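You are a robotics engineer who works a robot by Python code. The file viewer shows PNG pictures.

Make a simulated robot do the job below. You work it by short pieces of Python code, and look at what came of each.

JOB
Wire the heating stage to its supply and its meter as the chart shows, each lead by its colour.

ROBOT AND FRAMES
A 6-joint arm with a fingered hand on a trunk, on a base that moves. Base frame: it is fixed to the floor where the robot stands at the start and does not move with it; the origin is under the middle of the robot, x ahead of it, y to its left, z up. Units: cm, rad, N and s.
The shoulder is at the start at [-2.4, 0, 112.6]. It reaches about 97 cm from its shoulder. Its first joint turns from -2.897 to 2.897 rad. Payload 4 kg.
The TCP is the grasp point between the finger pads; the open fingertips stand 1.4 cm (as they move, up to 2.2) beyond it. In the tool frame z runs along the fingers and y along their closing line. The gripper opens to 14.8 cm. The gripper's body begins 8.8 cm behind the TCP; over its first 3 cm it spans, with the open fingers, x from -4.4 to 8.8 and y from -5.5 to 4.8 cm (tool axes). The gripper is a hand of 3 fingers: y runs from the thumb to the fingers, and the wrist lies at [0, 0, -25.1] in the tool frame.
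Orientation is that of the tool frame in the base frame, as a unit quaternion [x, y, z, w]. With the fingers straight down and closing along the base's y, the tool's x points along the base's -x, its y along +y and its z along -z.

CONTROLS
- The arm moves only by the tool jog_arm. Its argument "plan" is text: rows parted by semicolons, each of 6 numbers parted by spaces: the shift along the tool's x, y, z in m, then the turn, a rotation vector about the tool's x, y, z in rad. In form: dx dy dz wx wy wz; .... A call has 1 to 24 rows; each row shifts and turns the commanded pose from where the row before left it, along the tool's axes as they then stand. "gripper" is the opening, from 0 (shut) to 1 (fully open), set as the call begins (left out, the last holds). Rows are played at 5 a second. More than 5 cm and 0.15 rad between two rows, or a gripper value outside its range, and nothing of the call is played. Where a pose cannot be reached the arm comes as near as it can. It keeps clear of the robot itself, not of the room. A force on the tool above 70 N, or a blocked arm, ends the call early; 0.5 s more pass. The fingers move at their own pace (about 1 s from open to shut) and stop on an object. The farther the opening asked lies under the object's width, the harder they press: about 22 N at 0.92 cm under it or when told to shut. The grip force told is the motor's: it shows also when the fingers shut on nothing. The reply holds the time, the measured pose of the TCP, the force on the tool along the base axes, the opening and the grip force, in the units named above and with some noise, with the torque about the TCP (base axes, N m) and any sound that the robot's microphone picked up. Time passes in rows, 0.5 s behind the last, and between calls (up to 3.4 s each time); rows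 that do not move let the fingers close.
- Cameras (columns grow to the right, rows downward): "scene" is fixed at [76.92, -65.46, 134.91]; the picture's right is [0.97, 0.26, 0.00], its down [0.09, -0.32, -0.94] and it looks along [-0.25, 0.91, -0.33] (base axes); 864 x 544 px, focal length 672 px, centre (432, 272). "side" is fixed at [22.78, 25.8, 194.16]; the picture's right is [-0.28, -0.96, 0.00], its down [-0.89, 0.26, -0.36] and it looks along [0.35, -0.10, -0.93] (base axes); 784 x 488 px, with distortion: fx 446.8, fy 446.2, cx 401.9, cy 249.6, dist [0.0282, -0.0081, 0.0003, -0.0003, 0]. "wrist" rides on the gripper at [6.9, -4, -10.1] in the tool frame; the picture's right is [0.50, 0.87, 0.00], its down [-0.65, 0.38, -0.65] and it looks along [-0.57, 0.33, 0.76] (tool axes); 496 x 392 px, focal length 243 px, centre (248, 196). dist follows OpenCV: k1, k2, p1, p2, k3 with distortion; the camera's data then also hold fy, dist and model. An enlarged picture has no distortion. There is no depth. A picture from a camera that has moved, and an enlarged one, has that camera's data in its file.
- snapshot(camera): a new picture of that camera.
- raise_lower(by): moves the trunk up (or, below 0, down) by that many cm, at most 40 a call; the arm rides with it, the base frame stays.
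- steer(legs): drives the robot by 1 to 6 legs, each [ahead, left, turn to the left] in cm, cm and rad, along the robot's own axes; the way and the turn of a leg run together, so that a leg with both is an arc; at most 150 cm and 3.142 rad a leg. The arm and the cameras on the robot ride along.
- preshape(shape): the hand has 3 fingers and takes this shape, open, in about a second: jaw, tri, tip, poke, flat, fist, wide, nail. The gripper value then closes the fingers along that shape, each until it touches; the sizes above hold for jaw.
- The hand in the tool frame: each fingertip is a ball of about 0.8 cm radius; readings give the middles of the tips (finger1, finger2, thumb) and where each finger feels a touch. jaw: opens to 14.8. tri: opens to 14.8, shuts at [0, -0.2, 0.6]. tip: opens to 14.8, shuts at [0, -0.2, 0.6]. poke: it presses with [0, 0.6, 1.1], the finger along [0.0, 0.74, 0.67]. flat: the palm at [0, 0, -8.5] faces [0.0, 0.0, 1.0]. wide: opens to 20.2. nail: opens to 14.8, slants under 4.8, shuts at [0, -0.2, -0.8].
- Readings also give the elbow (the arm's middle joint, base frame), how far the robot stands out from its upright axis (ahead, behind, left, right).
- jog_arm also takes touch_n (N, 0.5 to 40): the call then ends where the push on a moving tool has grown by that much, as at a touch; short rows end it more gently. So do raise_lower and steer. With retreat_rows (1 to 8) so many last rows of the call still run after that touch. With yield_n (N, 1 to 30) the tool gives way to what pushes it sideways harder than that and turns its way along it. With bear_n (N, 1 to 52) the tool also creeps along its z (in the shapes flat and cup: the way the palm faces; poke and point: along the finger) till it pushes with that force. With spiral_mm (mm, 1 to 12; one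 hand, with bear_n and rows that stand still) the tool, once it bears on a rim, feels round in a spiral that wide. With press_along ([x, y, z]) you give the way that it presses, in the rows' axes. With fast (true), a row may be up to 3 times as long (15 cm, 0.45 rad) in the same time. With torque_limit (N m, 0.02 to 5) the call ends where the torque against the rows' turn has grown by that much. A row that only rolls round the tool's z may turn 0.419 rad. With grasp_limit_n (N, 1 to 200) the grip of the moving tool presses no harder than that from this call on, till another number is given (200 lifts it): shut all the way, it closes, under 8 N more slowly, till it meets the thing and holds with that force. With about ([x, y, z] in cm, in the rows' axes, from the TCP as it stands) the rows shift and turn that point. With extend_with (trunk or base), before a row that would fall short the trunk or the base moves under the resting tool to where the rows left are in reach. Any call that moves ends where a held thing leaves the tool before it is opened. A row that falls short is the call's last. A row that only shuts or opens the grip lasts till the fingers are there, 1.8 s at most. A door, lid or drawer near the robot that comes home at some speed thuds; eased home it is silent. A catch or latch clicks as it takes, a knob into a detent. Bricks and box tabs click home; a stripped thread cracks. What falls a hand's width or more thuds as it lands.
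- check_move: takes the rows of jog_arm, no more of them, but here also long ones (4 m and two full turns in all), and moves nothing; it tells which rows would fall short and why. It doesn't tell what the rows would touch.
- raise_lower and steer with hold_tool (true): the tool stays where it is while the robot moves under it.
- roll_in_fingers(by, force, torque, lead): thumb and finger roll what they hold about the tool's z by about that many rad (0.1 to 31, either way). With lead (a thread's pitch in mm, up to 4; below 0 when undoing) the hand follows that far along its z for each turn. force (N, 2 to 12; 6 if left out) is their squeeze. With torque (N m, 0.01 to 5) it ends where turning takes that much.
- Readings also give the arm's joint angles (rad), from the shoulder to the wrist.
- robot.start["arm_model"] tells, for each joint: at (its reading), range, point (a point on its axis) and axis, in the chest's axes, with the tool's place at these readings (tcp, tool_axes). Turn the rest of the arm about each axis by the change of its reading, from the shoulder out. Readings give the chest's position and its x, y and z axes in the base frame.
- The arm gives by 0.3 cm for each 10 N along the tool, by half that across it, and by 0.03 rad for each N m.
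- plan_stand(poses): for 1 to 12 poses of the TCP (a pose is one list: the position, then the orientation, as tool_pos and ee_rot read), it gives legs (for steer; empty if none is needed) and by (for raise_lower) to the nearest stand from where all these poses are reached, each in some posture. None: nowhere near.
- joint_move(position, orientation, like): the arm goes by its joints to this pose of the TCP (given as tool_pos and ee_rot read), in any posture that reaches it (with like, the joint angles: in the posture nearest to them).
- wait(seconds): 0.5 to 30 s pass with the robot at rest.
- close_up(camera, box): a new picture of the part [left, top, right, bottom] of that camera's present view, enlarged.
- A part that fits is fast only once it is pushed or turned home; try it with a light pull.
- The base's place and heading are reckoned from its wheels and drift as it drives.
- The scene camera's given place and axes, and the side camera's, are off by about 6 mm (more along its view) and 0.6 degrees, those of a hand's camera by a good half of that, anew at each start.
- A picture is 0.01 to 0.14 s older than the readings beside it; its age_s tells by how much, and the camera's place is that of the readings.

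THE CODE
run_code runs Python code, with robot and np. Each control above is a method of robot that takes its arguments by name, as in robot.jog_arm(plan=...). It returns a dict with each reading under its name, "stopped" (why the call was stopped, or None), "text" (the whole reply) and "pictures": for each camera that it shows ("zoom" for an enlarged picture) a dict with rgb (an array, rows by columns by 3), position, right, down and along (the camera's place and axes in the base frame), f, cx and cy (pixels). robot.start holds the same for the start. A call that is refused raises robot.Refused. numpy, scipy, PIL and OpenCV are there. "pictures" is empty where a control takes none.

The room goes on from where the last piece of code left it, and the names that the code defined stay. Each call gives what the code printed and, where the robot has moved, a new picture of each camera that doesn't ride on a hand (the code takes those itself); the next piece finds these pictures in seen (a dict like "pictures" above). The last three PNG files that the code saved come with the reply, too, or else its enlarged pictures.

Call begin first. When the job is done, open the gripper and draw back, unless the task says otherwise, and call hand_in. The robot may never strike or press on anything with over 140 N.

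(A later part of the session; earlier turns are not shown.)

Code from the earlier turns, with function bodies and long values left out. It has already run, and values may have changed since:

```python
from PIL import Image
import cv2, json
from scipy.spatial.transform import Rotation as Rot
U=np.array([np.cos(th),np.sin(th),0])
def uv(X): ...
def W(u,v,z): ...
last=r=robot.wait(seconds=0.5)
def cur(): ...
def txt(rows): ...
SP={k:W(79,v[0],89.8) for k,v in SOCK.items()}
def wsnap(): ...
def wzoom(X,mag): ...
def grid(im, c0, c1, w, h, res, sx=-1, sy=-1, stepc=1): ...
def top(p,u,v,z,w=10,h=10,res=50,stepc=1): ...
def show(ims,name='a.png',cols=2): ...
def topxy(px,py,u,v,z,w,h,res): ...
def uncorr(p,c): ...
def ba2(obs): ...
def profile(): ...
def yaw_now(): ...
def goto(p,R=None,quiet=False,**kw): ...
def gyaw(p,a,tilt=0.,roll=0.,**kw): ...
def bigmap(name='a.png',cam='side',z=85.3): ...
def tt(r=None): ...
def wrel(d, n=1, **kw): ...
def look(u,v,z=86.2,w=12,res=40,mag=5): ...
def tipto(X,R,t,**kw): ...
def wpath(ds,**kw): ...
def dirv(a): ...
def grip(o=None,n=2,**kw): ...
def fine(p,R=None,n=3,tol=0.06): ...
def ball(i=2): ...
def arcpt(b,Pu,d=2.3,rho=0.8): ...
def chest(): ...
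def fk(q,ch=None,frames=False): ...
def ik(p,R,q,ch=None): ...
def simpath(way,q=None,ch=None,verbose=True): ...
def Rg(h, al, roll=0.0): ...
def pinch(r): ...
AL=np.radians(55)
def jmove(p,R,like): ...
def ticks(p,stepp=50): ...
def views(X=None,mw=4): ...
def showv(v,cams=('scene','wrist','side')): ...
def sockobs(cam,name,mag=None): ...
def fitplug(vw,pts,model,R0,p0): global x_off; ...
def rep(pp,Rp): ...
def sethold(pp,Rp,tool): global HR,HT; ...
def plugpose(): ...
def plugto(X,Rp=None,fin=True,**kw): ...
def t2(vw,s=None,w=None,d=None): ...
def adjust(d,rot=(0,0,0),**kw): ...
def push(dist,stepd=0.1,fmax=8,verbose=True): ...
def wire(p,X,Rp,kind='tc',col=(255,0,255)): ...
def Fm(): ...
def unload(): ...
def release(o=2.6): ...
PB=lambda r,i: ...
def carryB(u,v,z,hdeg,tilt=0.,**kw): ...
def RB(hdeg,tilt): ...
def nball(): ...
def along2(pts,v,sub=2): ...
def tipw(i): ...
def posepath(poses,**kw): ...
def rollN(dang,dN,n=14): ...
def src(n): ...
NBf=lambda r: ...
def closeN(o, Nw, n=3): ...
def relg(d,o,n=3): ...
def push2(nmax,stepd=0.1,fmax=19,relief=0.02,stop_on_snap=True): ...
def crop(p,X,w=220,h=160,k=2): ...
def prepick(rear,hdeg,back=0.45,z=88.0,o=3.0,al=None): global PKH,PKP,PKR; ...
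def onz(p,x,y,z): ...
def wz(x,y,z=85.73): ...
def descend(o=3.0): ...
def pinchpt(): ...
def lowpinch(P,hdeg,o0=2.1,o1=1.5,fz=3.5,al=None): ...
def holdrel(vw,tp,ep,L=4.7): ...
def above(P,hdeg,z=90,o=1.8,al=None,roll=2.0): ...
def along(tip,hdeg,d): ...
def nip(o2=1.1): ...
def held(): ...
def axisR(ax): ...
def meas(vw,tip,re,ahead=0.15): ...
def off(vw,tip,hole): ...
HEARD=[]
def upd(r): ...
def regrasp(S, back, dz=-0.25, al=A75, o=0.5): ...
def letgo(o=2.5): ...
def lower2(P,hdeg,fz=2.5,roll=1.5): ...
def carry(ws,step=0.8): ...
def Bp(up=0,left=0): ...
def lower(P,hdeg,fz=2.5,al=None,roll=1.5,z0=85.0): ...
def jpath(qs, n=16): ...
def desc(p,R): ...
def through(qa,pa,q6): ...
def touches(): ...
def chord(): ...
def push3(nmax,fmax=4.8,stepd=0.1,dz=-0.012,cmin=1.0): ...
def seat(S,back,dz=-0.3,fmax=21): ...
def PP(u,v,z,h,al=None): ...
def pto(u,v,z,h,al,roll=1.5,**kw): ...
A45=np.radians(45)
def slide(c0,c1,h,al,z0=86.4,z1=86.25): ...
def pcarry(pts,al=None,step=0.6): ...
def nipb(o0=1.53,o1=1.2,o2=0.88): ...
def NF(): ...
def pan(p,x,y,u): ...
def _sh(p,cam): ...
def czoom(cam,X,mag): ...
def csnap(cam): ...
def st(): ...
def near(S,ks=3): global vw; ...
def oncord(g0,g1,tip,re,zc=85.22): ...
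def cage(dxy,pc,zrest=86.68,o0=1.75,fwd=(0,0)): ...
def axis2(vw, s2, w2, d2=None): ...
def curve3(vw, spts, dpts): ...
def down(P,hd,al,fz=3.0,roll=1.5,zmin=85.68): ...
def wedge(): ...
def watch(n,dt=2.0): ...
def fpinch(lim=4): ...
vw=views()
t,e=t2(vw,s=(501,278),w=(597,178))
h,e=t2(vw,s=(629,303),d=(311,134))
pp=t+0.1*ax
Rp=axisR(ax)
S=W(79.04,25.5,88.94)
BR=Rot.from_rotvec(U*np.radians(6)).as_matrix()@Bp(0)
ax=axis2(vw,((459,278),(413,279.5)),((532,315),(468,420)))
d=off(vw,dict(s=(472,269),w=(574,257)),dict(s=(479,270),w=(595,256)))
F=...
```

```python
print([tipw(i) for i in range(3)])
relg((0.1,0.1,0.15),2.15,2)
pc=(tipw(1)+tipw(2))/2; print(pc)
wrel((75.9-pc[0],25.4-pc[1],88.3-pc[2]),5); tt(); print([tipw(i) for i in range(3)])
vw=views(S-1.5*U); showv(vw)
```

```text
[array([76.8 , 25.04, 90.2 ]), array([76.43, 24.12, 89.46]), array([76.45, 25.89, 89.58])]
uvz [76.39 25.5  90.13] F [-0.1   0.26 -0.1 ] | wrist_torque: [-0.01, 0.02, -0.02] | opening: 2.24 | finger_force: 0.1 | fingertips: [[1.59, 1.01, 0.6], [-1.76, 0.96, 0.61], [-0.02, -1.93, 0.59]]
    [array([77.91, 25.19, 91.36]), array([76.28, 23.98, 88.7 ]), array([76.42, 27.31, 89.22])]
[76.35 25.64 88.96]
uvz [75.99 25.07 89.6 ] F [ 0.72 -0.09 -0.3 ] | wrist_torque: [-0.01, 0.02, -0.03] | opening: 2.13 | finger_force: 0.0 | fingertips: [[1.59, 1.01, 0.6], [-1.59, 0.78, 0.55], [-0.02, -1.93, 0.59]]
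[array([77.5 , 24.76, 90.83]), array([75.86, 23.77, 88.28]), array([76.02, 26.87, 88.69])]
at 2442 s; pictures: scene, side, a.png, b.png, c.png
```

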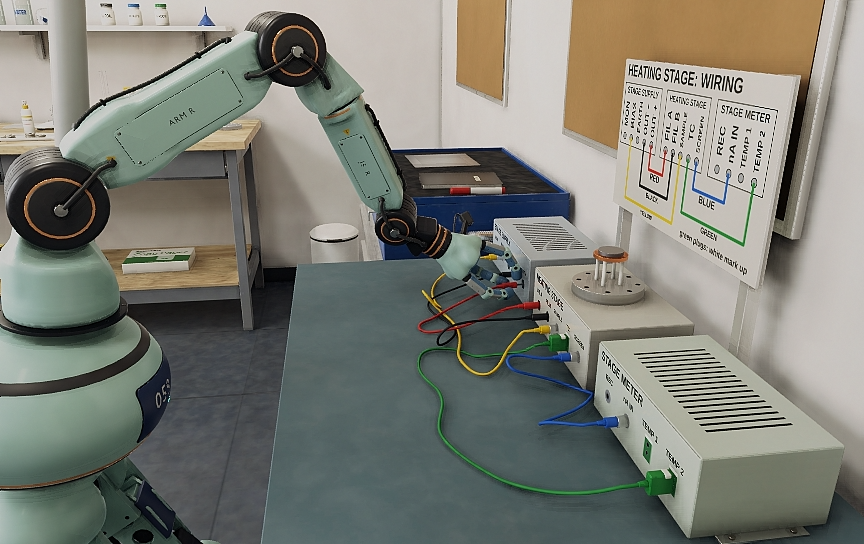

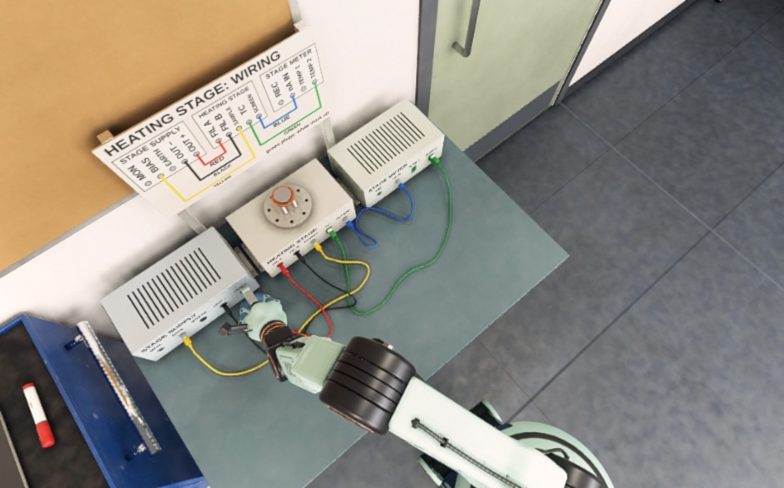

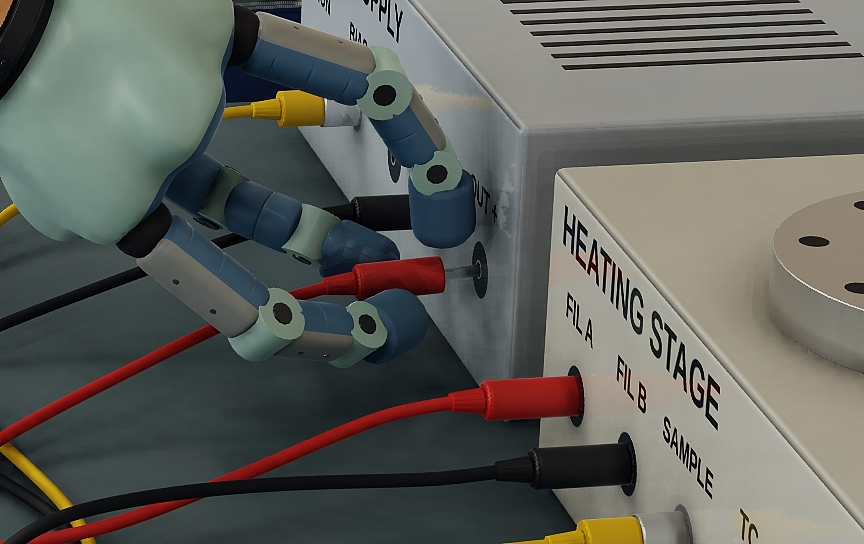

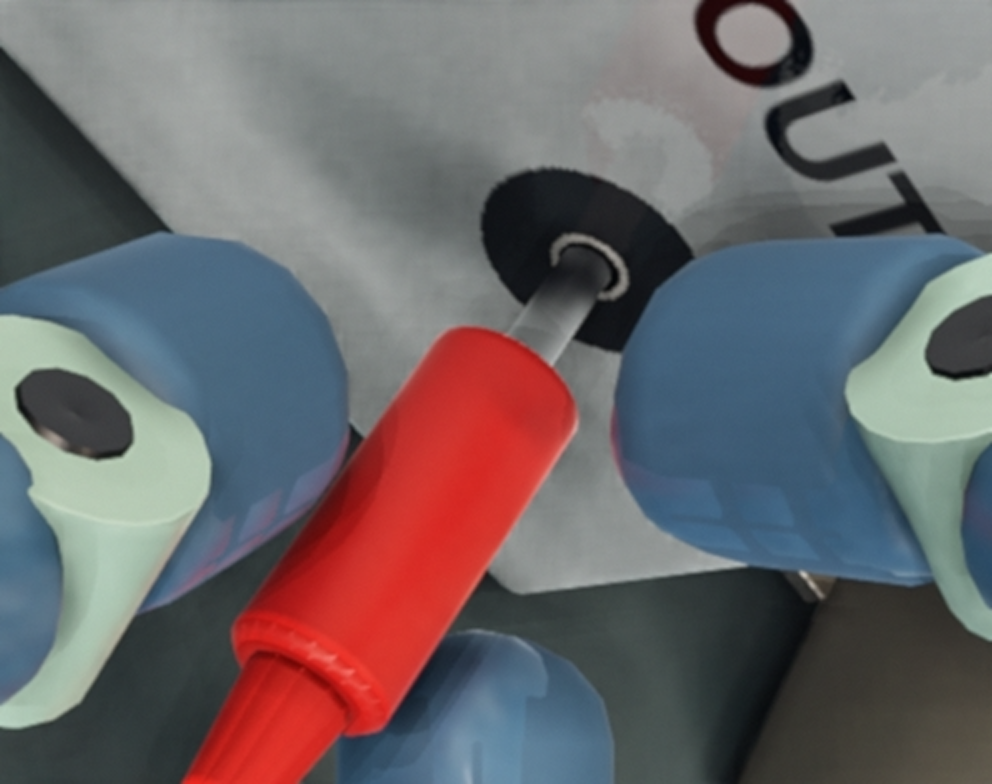

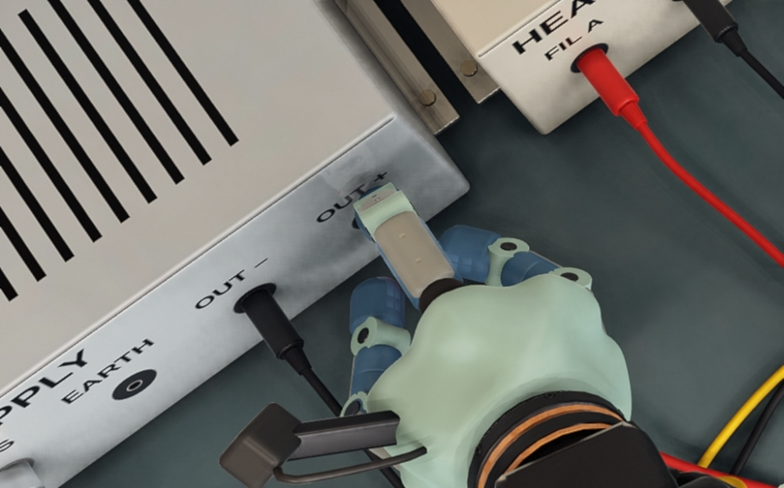

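```python
b,e=t2(vw,s=(358,281),w=(310,675)); print('rear',uv(b),e)
hh=uv(t2(vw,s=(479,270),w=(589,266))[0]); print('hole',hh)
bu=uv(b); f=(hh[0]-3.25-bu[0])/(hh[0]-bu[0]); A=bu+f*(hh-bu); print('axis at pinch',A)
R=Rg(np.radians(5),np.radians(72),np.radians(5)); X=W(A[0],A[1],A[2]-0.32)
tipto(X,R,pinch(1.4),step=0.25,astep=0.035,touch_n=3,quiet=True)
if not last['stopped']:
    fine(X-R@pinch(1.4),R,n=2,tol=0.08)
    tt(); print([tipw(i) for i in range(3)])
    grip(1.6,2,grasp_limit_n=200); st()
    for oo in (1.1,0.6):
        grip(oo,2); F=Fm(); print(F,end=' '); st(); wrel((0,np.clip(F[1]*0.02,-.15,.15),np.clip(F[2]*0.015,-.1,.1)),1)
    grip(0.2,3); st(); print([tipw(i) for i in range(3)])
near(S)
```

```text
rear [75.06 25.48 88.78] [0.06, 0.06]
hole [79.   25.38 88.93]
axis at pinch [75.75 25.46 88.8 ]
uvz [75.47 25.3  89.33] F [ 1.1   0.29 -0.5 ] | wrist_torque: [-0.03, 0.02, 0.01] | opening: 2.14 | finger_force: 0.1 | fingertips: [[1.59, 1.01, 0.6], [-1.59, 0.78, 0.55], [-0.02, -1.93, 0.59]]
[array([76.63, 25.19, 90.92]), array([75.81, 23.95, 88.1 ]), array([75.57, 27.07, 88.36])]
chord 1.34 NF 2.51 ff 1.1 f1 [1.05, 0.57, 0.51] ['touch: [-, [-0.62, 0.36, 0.6], [-0.07, -0.85, 0.45]]']
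[-0.25 -0.21 -0.41] chord 1.26 NF 2.27 ff 5.3 f1 [0.85, 0.48, 0.48] ['touch: [[0.34, 0.2, 0.6], [-0.64, 0.35, 0.47], [-0.11, -0.79, 0.39]]']
[ 0.46 -0.67  0.2 ] chord 1.13 NF 2.24 ff 12.8 f1 [0.78, 0.43, 0.29] ['touch: [[0.38, 0.19, 0.54], [-0.54, 0.28, 0.4], [-0.13, -0.77, 0.45]]']
chord 1.19 NF 2.12 ff 15.9 f1 [0.78, 0.43, 0.29] ['touch: [[0.42, 0.19, 0.58], [-0.6, 0.18, 0.37], [-0.07, -0.88, 0.49]]']
[array([75.89, 25.17, 89.99]), array([75.63, 24.28, 88.4 ]), array([75.53, 26.39, 88.56])]
at 2452 s; pictures: scene, side, a.png, b.png, c.png
```

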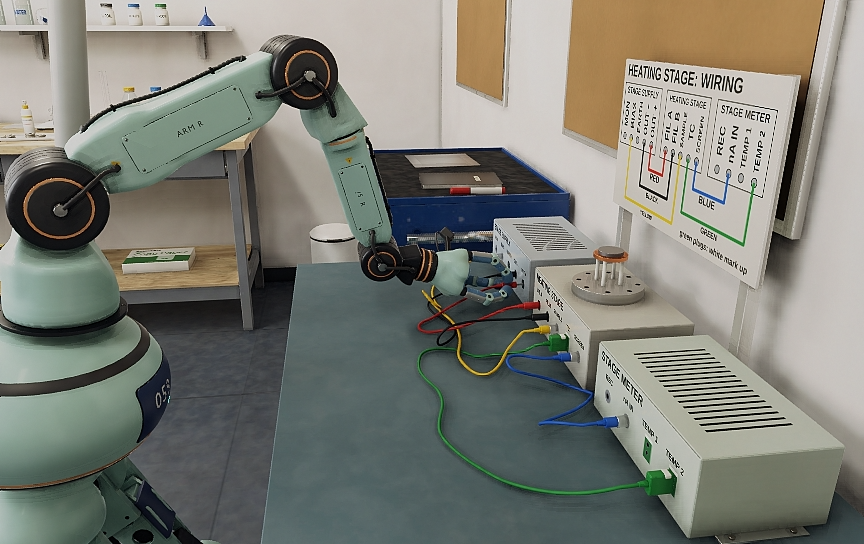

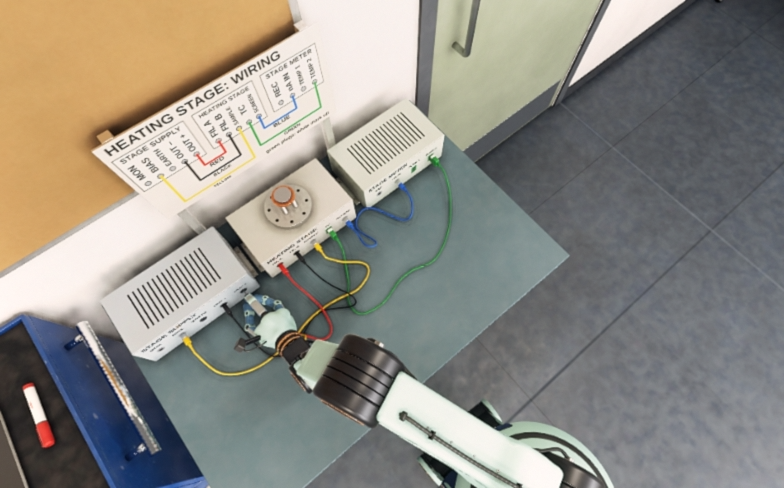

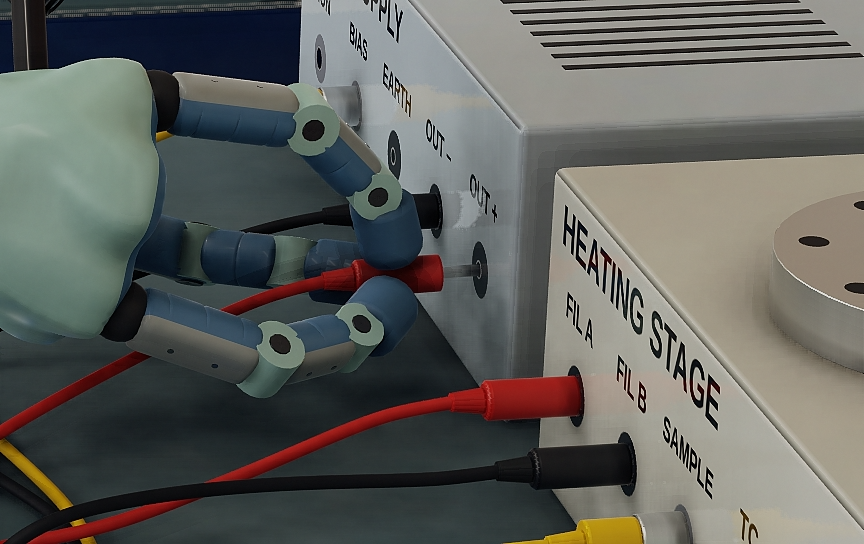

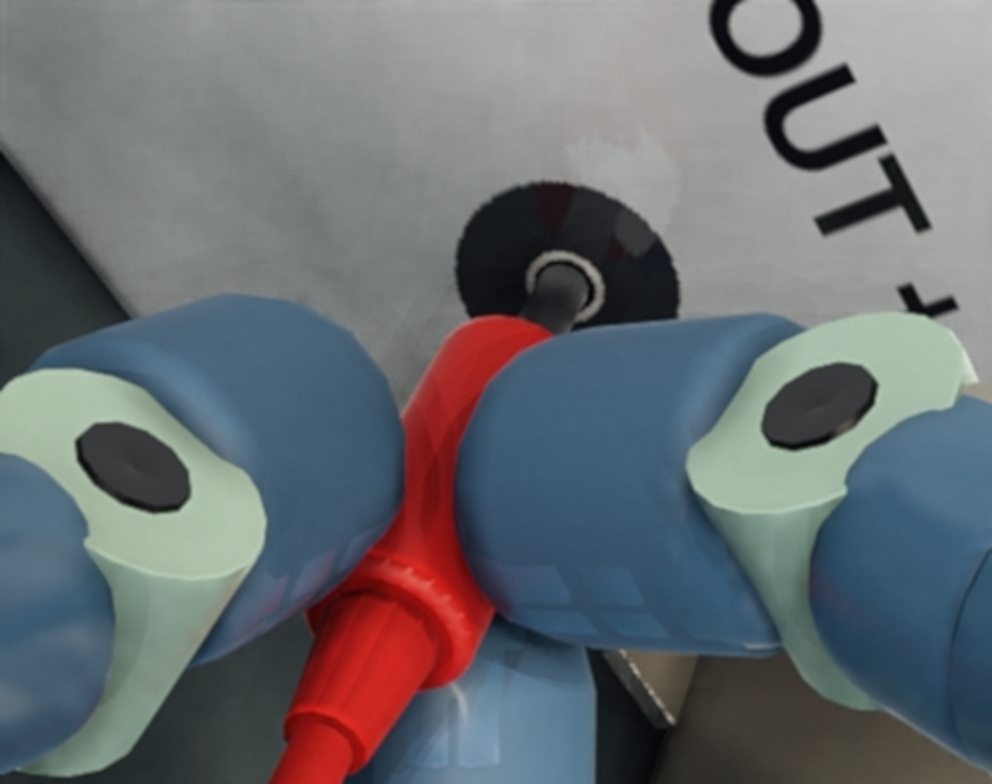

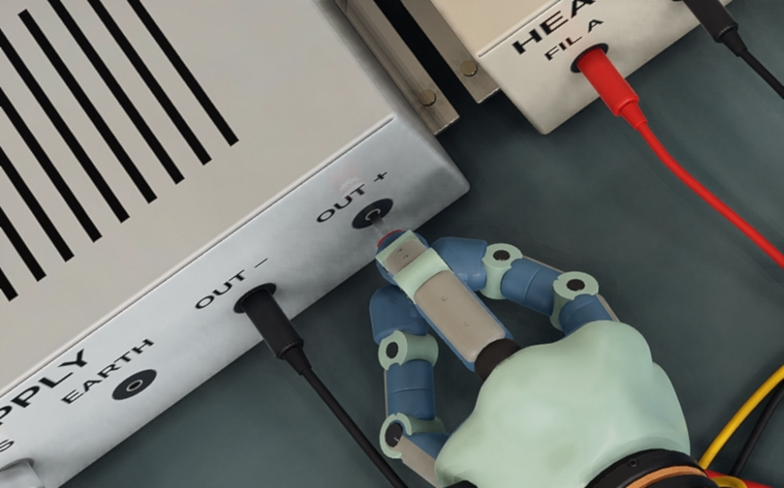

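```python
wrel((0.15,0.02,0.03),2)
F,hd=push2(28,0.1,17.5,relief=0.025,stop_on_snap=False); st()
near(S)
```

```text
[79.24 25.58 89.1 ] F [-2.06 -0.14  0.59] ff 15.4  
[79.53 25.76 89.13] F [-2.13 -0.72  1.18] ff 21.6  
[79.66 25.7  89.22] F [-3.51 -0.6   1.23] ff 21.9  
[79.7  25.73 89.24] F [-4.03 -1.01  0.8 ] ff 21.8  
[79.82 25.67 89.12] F [-2.94 -1.01  1.14] ff 21.9  
[79.8  25.64 89.21] F [-2.77 -0.35  0.58] ff 21.7  
[80.03 25.67 89.33] F [-3.06 -0.63  0.63] ff 22.6  
[80.07 25.69 89.34] F [-4.48 -1.22  0.32] ff 22.0  
[80.08 25.64 89.34] F [-4.73 -0.93  0.36] ff 22.0  
[80.21 25.61 89.23] F [-6.63  0.11  0.49] ff 22.5  
[80.21 25.61 89.23] F [-6.48 -0.12  0.57] ff 22.1  
[80.24 25.59 89.26] F [-8.22  0.2  -0.81] ff 22.2  
[80.27 25.51 89.35] F [-10.32   0.48  -1.55] ff 22.0  
[80.32 25.54 89.33] F [-10.9   -0.05  -0.2 ] ff 22.1  
[80.45 25.56 89.25] F [-12.14  -0.38  -1.3 ] ff 21.9  
[80.58 25.47 89.33] F [-10.09   0.58  -0.67] ff 21.7  
   *** heard: snap
[80.67 25.62 89.27] F [-9.38 -0.38 -0.27] ff 21.9 ['heard: snap'] 
[80.68 25.61 89.27] F [-9.23 -0.33  0.19] ff 21.8  
[80.8  25.55 89.2 ] F [-9.94  0.51  1.08] ff 22.0  
[80.81 25.57 89.22] F [-11.33  -0.76   0.19] ff 22.3  
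[80.82 25.59 89.22] F [-13.72  -1.34  -0.1 ] ff 21.6  
[80.84 25.58 89.23] F [-16.07  -1.16  -0.27] ff 22.2  
[80.9  25.64 89.22] F [-18.92   0.53   0.88] ff 22.1  
chord 1.23 NF 2.09 ff 22.1 f1 [0.66, 0.2, 0.21] ['touch: [[0.35, 0.1, 0.69], [-0.63, 0.19, 0.34], [-0.11, -0.92, 0.32]]']
at 2481 s; pictures: scene, side, a.png, b.png, c.png
```

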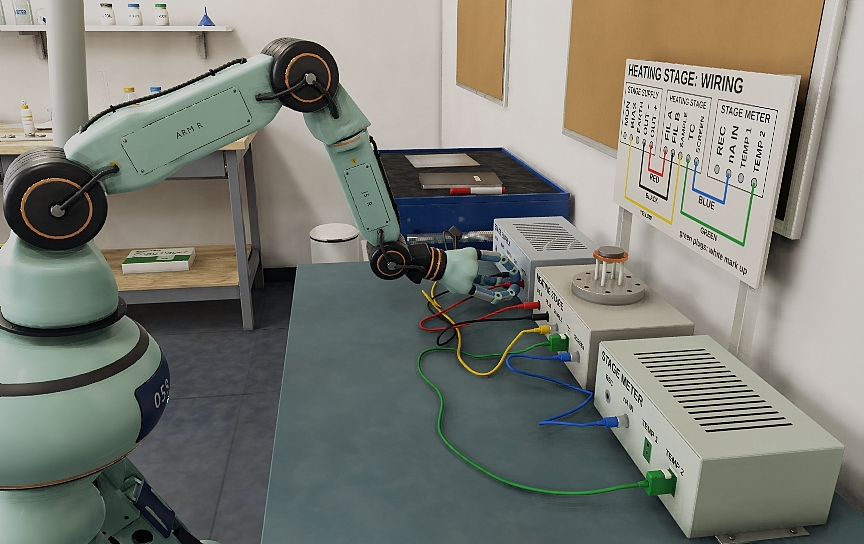

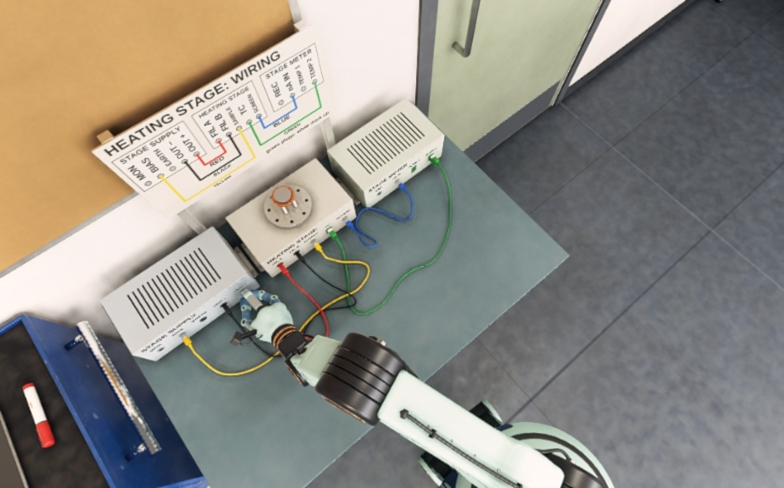

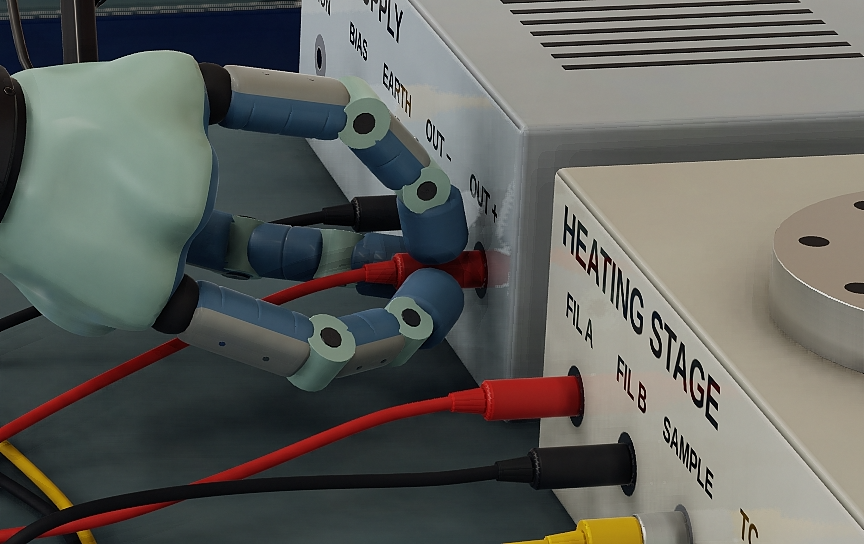

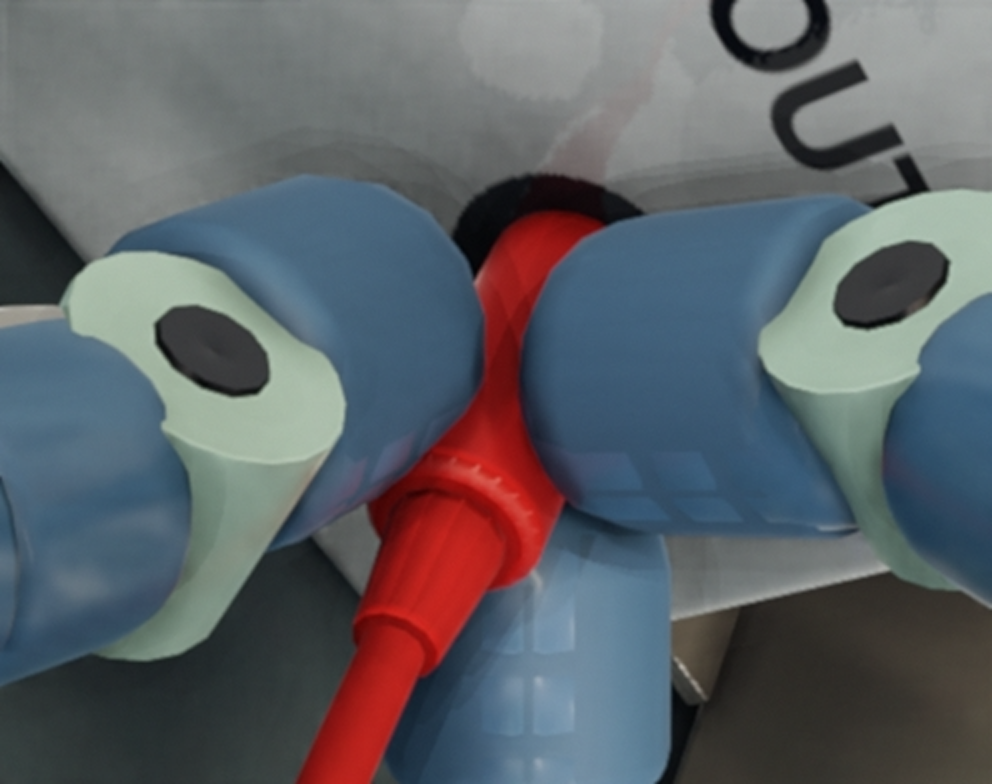

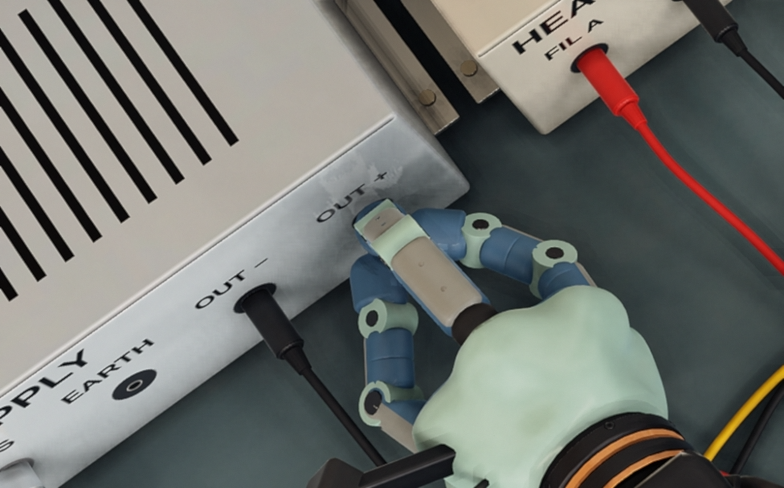

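```python
letgo(2.3)
pto(62,26,104,15,AL,step=1.2)
grip(8,3)
print(simpath([PP(48,24,112,40,A45)])[1])
pto(48,24,112,40,A45,step=2.0)
upd(robot.wait(seconds=5))
print(list(SP.keys()))
ims=[]
for X in (W(78,35,89),W(78,8,89),W(78,-29,89)):
    ims.append(np.asarray(czoom('scene',X,5 if uv(X)[1]>-10 else 3.5)['rgb']).astype(np.uint8))
for im,n in zip(ims,'abc'): Image.fromarray(im).save(n+'.png')
```

```text
unloaded [-2.27  0.77 -0.3 ]
uvz [76.95 25.16 89.38] F [-0.91  0.29  0.19] | wrist_torque: [-0.04, 0.04, -0.01] | opening: 2.26 | finger_force: 0.0 | fingertips: [[1.68, 0.9, 0.6], [-1.58, 0.89, 0.55], [-0.11, -1.86, 0.65]]
uvz [71.81 25.17 97.08] F [-0.38  1.14  0.4 ] | wrist_torque: [-0.03, 0.0, 0.03] | opening: 2.36 | finger_force: 0.0 | fingertips: [[1.71, 0.9, 0.66], [-1.62, 0.95, 0.57], [-0.11, -1.86, 0.65]]
   pinch [ 62.17  26.1  103.92] F [-0.   -0.76  0.3 ] []
[ 48.15  24.12 113.01] q [-0.39 -0.2   2.4  -1.97 -0.21  2.77] maxstep 0.64 min|q6| 0.13 
True
   pinch [ 47.74  23.95 111.99] F [-0.18  0.08 -1.2 ] []
['TEMP2', 'TEMP1', 'nA', 'REC', 'SCREEN', 'TC', 'SAMPLE', 'FILB', 'FILA', 'OUT+', 'OUT-', 'EARTH', 'BIAS', 'MON', 'gAk', 'gAn', 'gBk', 'gBn']
at 2502 s; pictures: scene, side, a.png, b.png, c.png
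```

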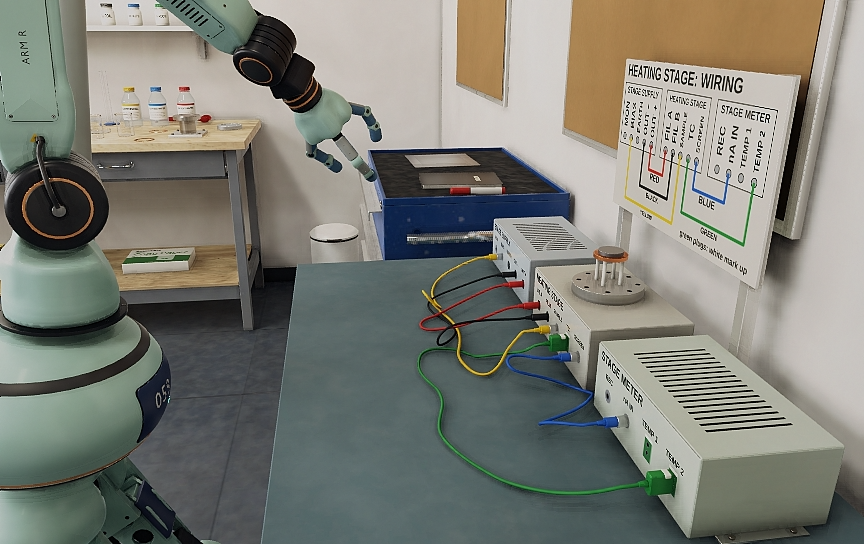

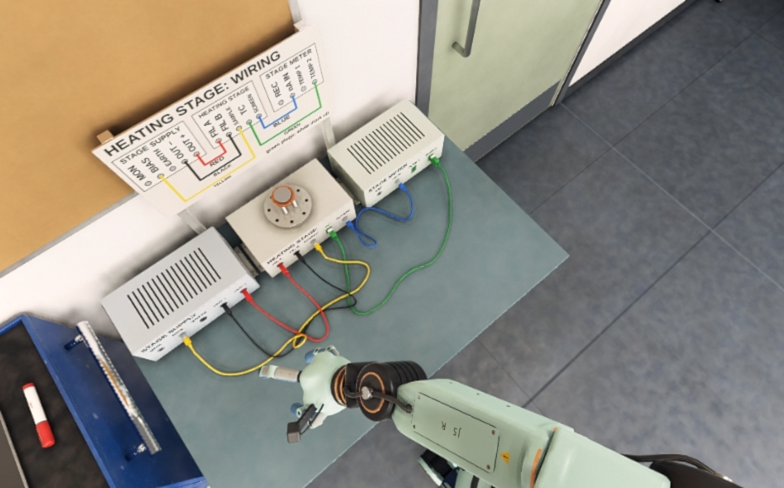

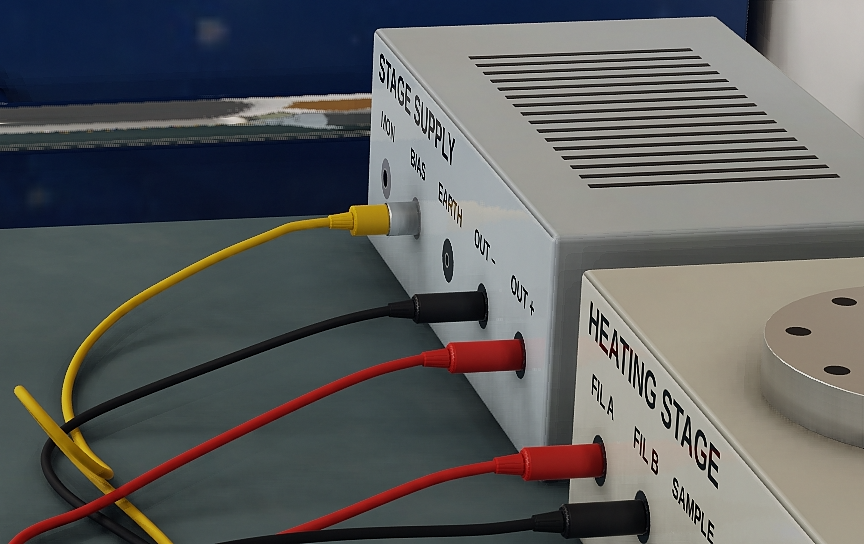

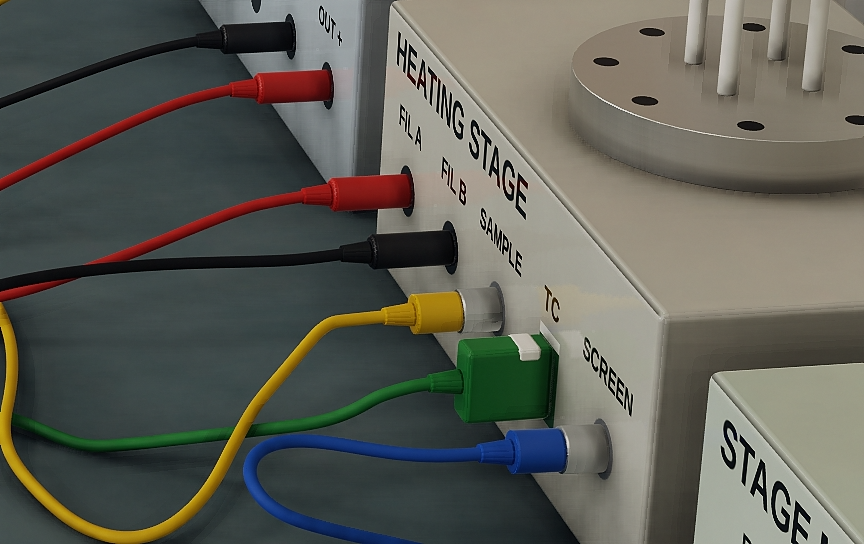

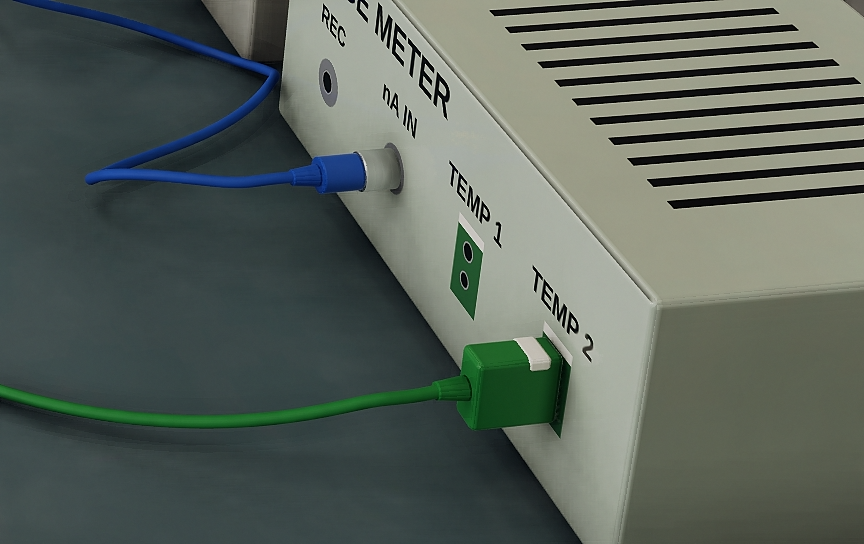

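```python
grip(14.8,5); tt()
r=robot.close_up(camera='scene',box=[610,45,810,295]); Image.fromarray(np.asarray(r['pictures']['zoom']['rgb']).astype(np.uint8)).save('a.png')
ims=[]
for k in ('BIAS','OUT-','OUT+','FILA','FILB','SAMPLE','TC','SCREEN','nA','TEMP2'):
    X=SP[k]-1.0*U; im=crop(czoom('scene',X,6),X,100,70,2).copy(); cv2.putText(im,k,(5,22),cv2.FONT_HERSHEY_SIMPLEX,0.7,(255,255,255),2); ims.append(im)
show(ims,'b.png',4)
print(HEARD)
```

```text
uvz [ 48.8   24.75 114.13] F [ 0.03  0.23 -0.07] | wrist_torque: [0.02, -0.03, 0.03] | opening: 14.66 | finger_force: 0.1 | fingertips: [[7.16, 4.11, 0.61], [-7.07, 4.07, 0.59], [-0.01, -8.23, 0.6]]
[(1241.9, 'heard: snap'), (1654.5, 'heard: snap'), (1793.2, 'heard: snap'), (1965.3, 'heard: snap'), (2068.8, 'heard: snap'), (2337.4, 'heard: snap'), (2473.7, 'heard: snap')]
at 2504 s; pictures: scene, side, a.png, b.png
```

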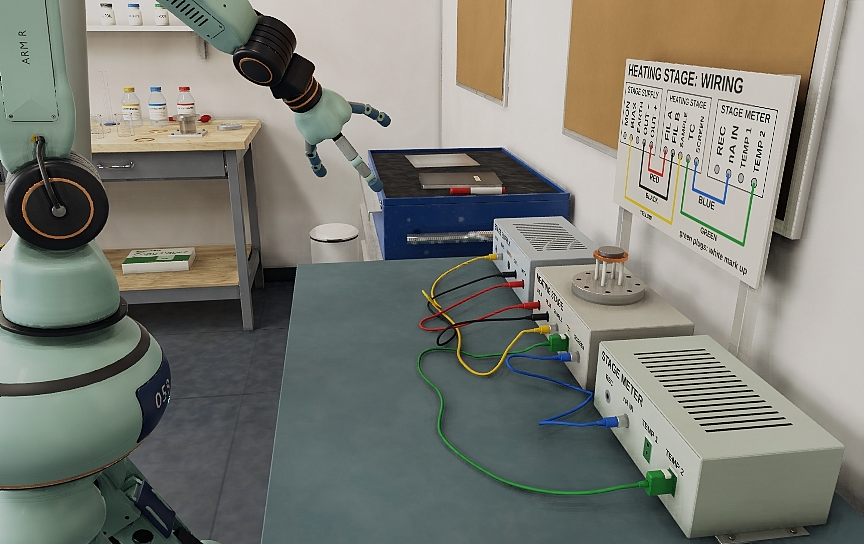

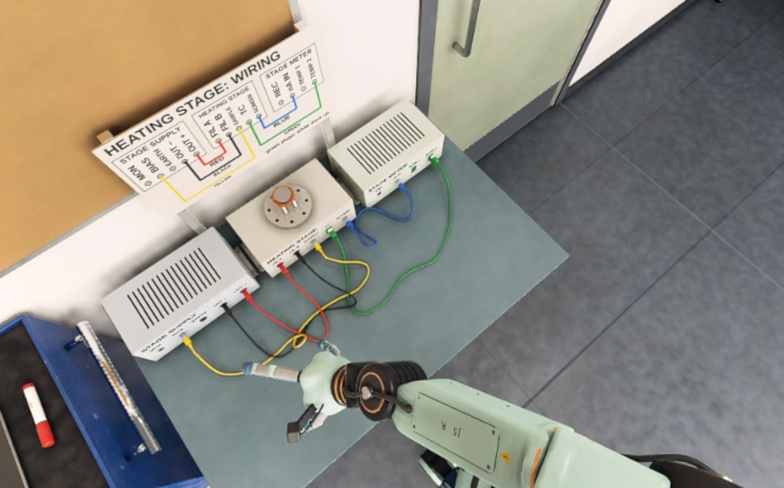

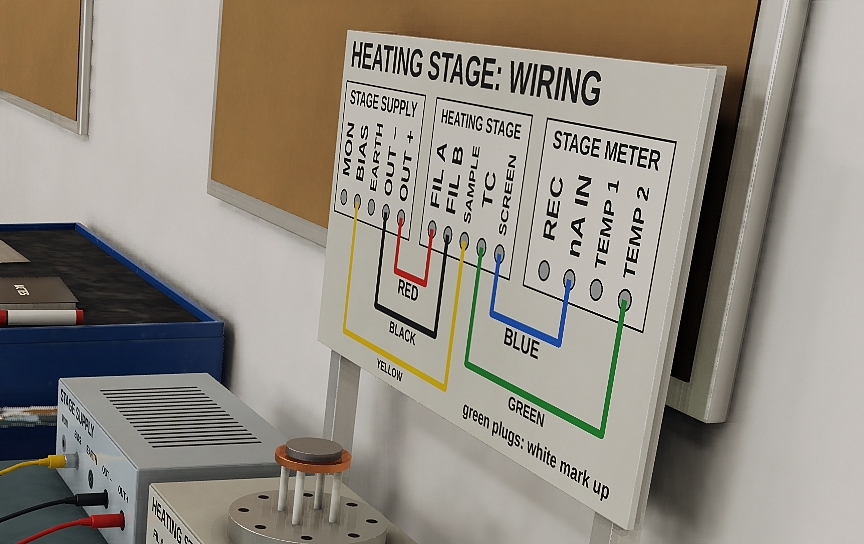

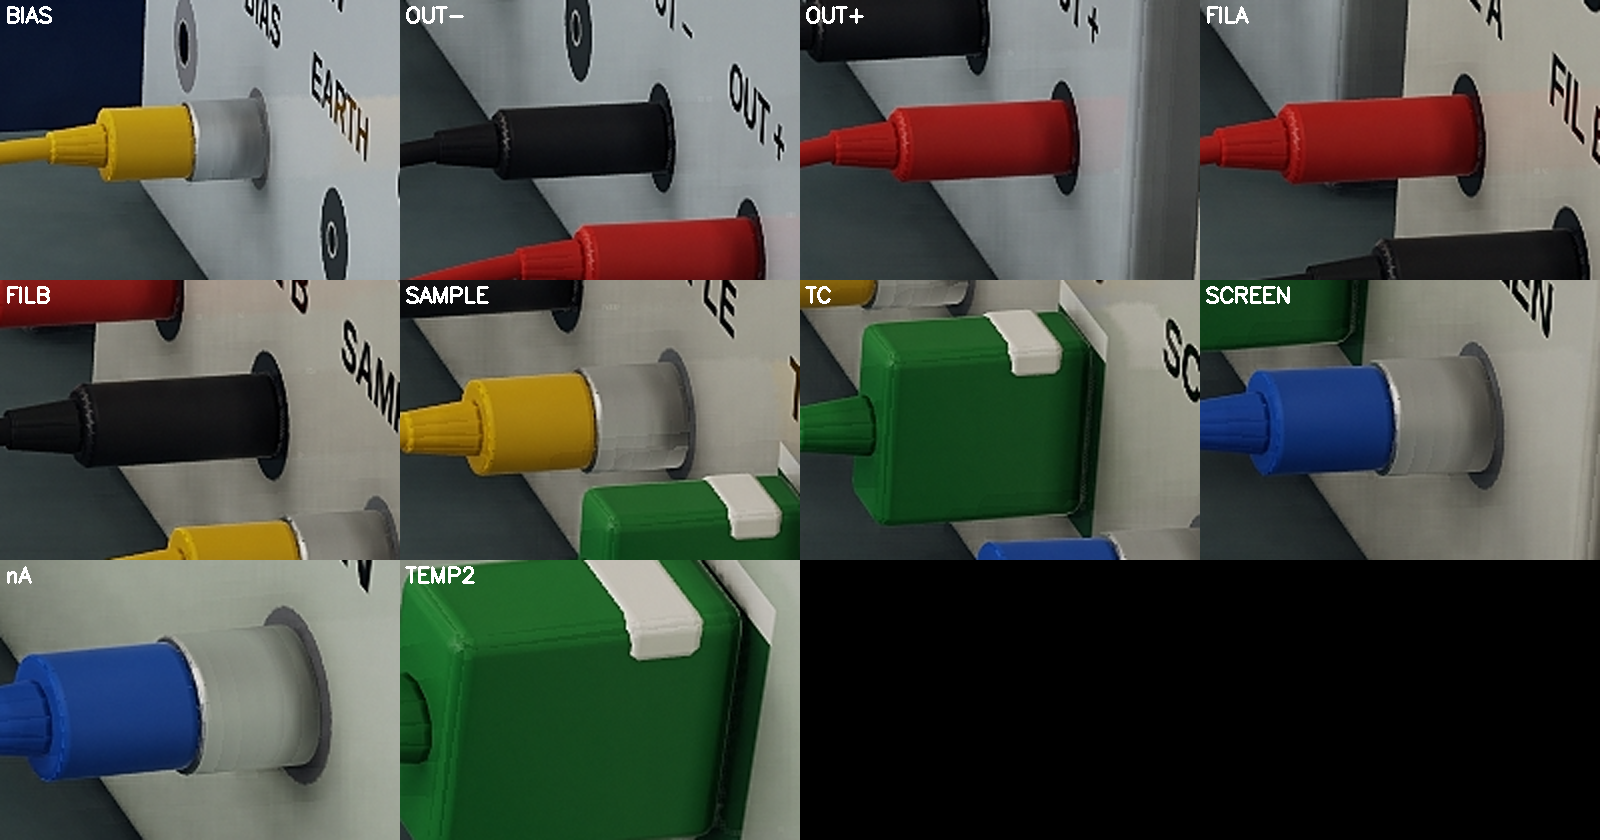

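Request:
hand_in()

```text
Handed in.
```

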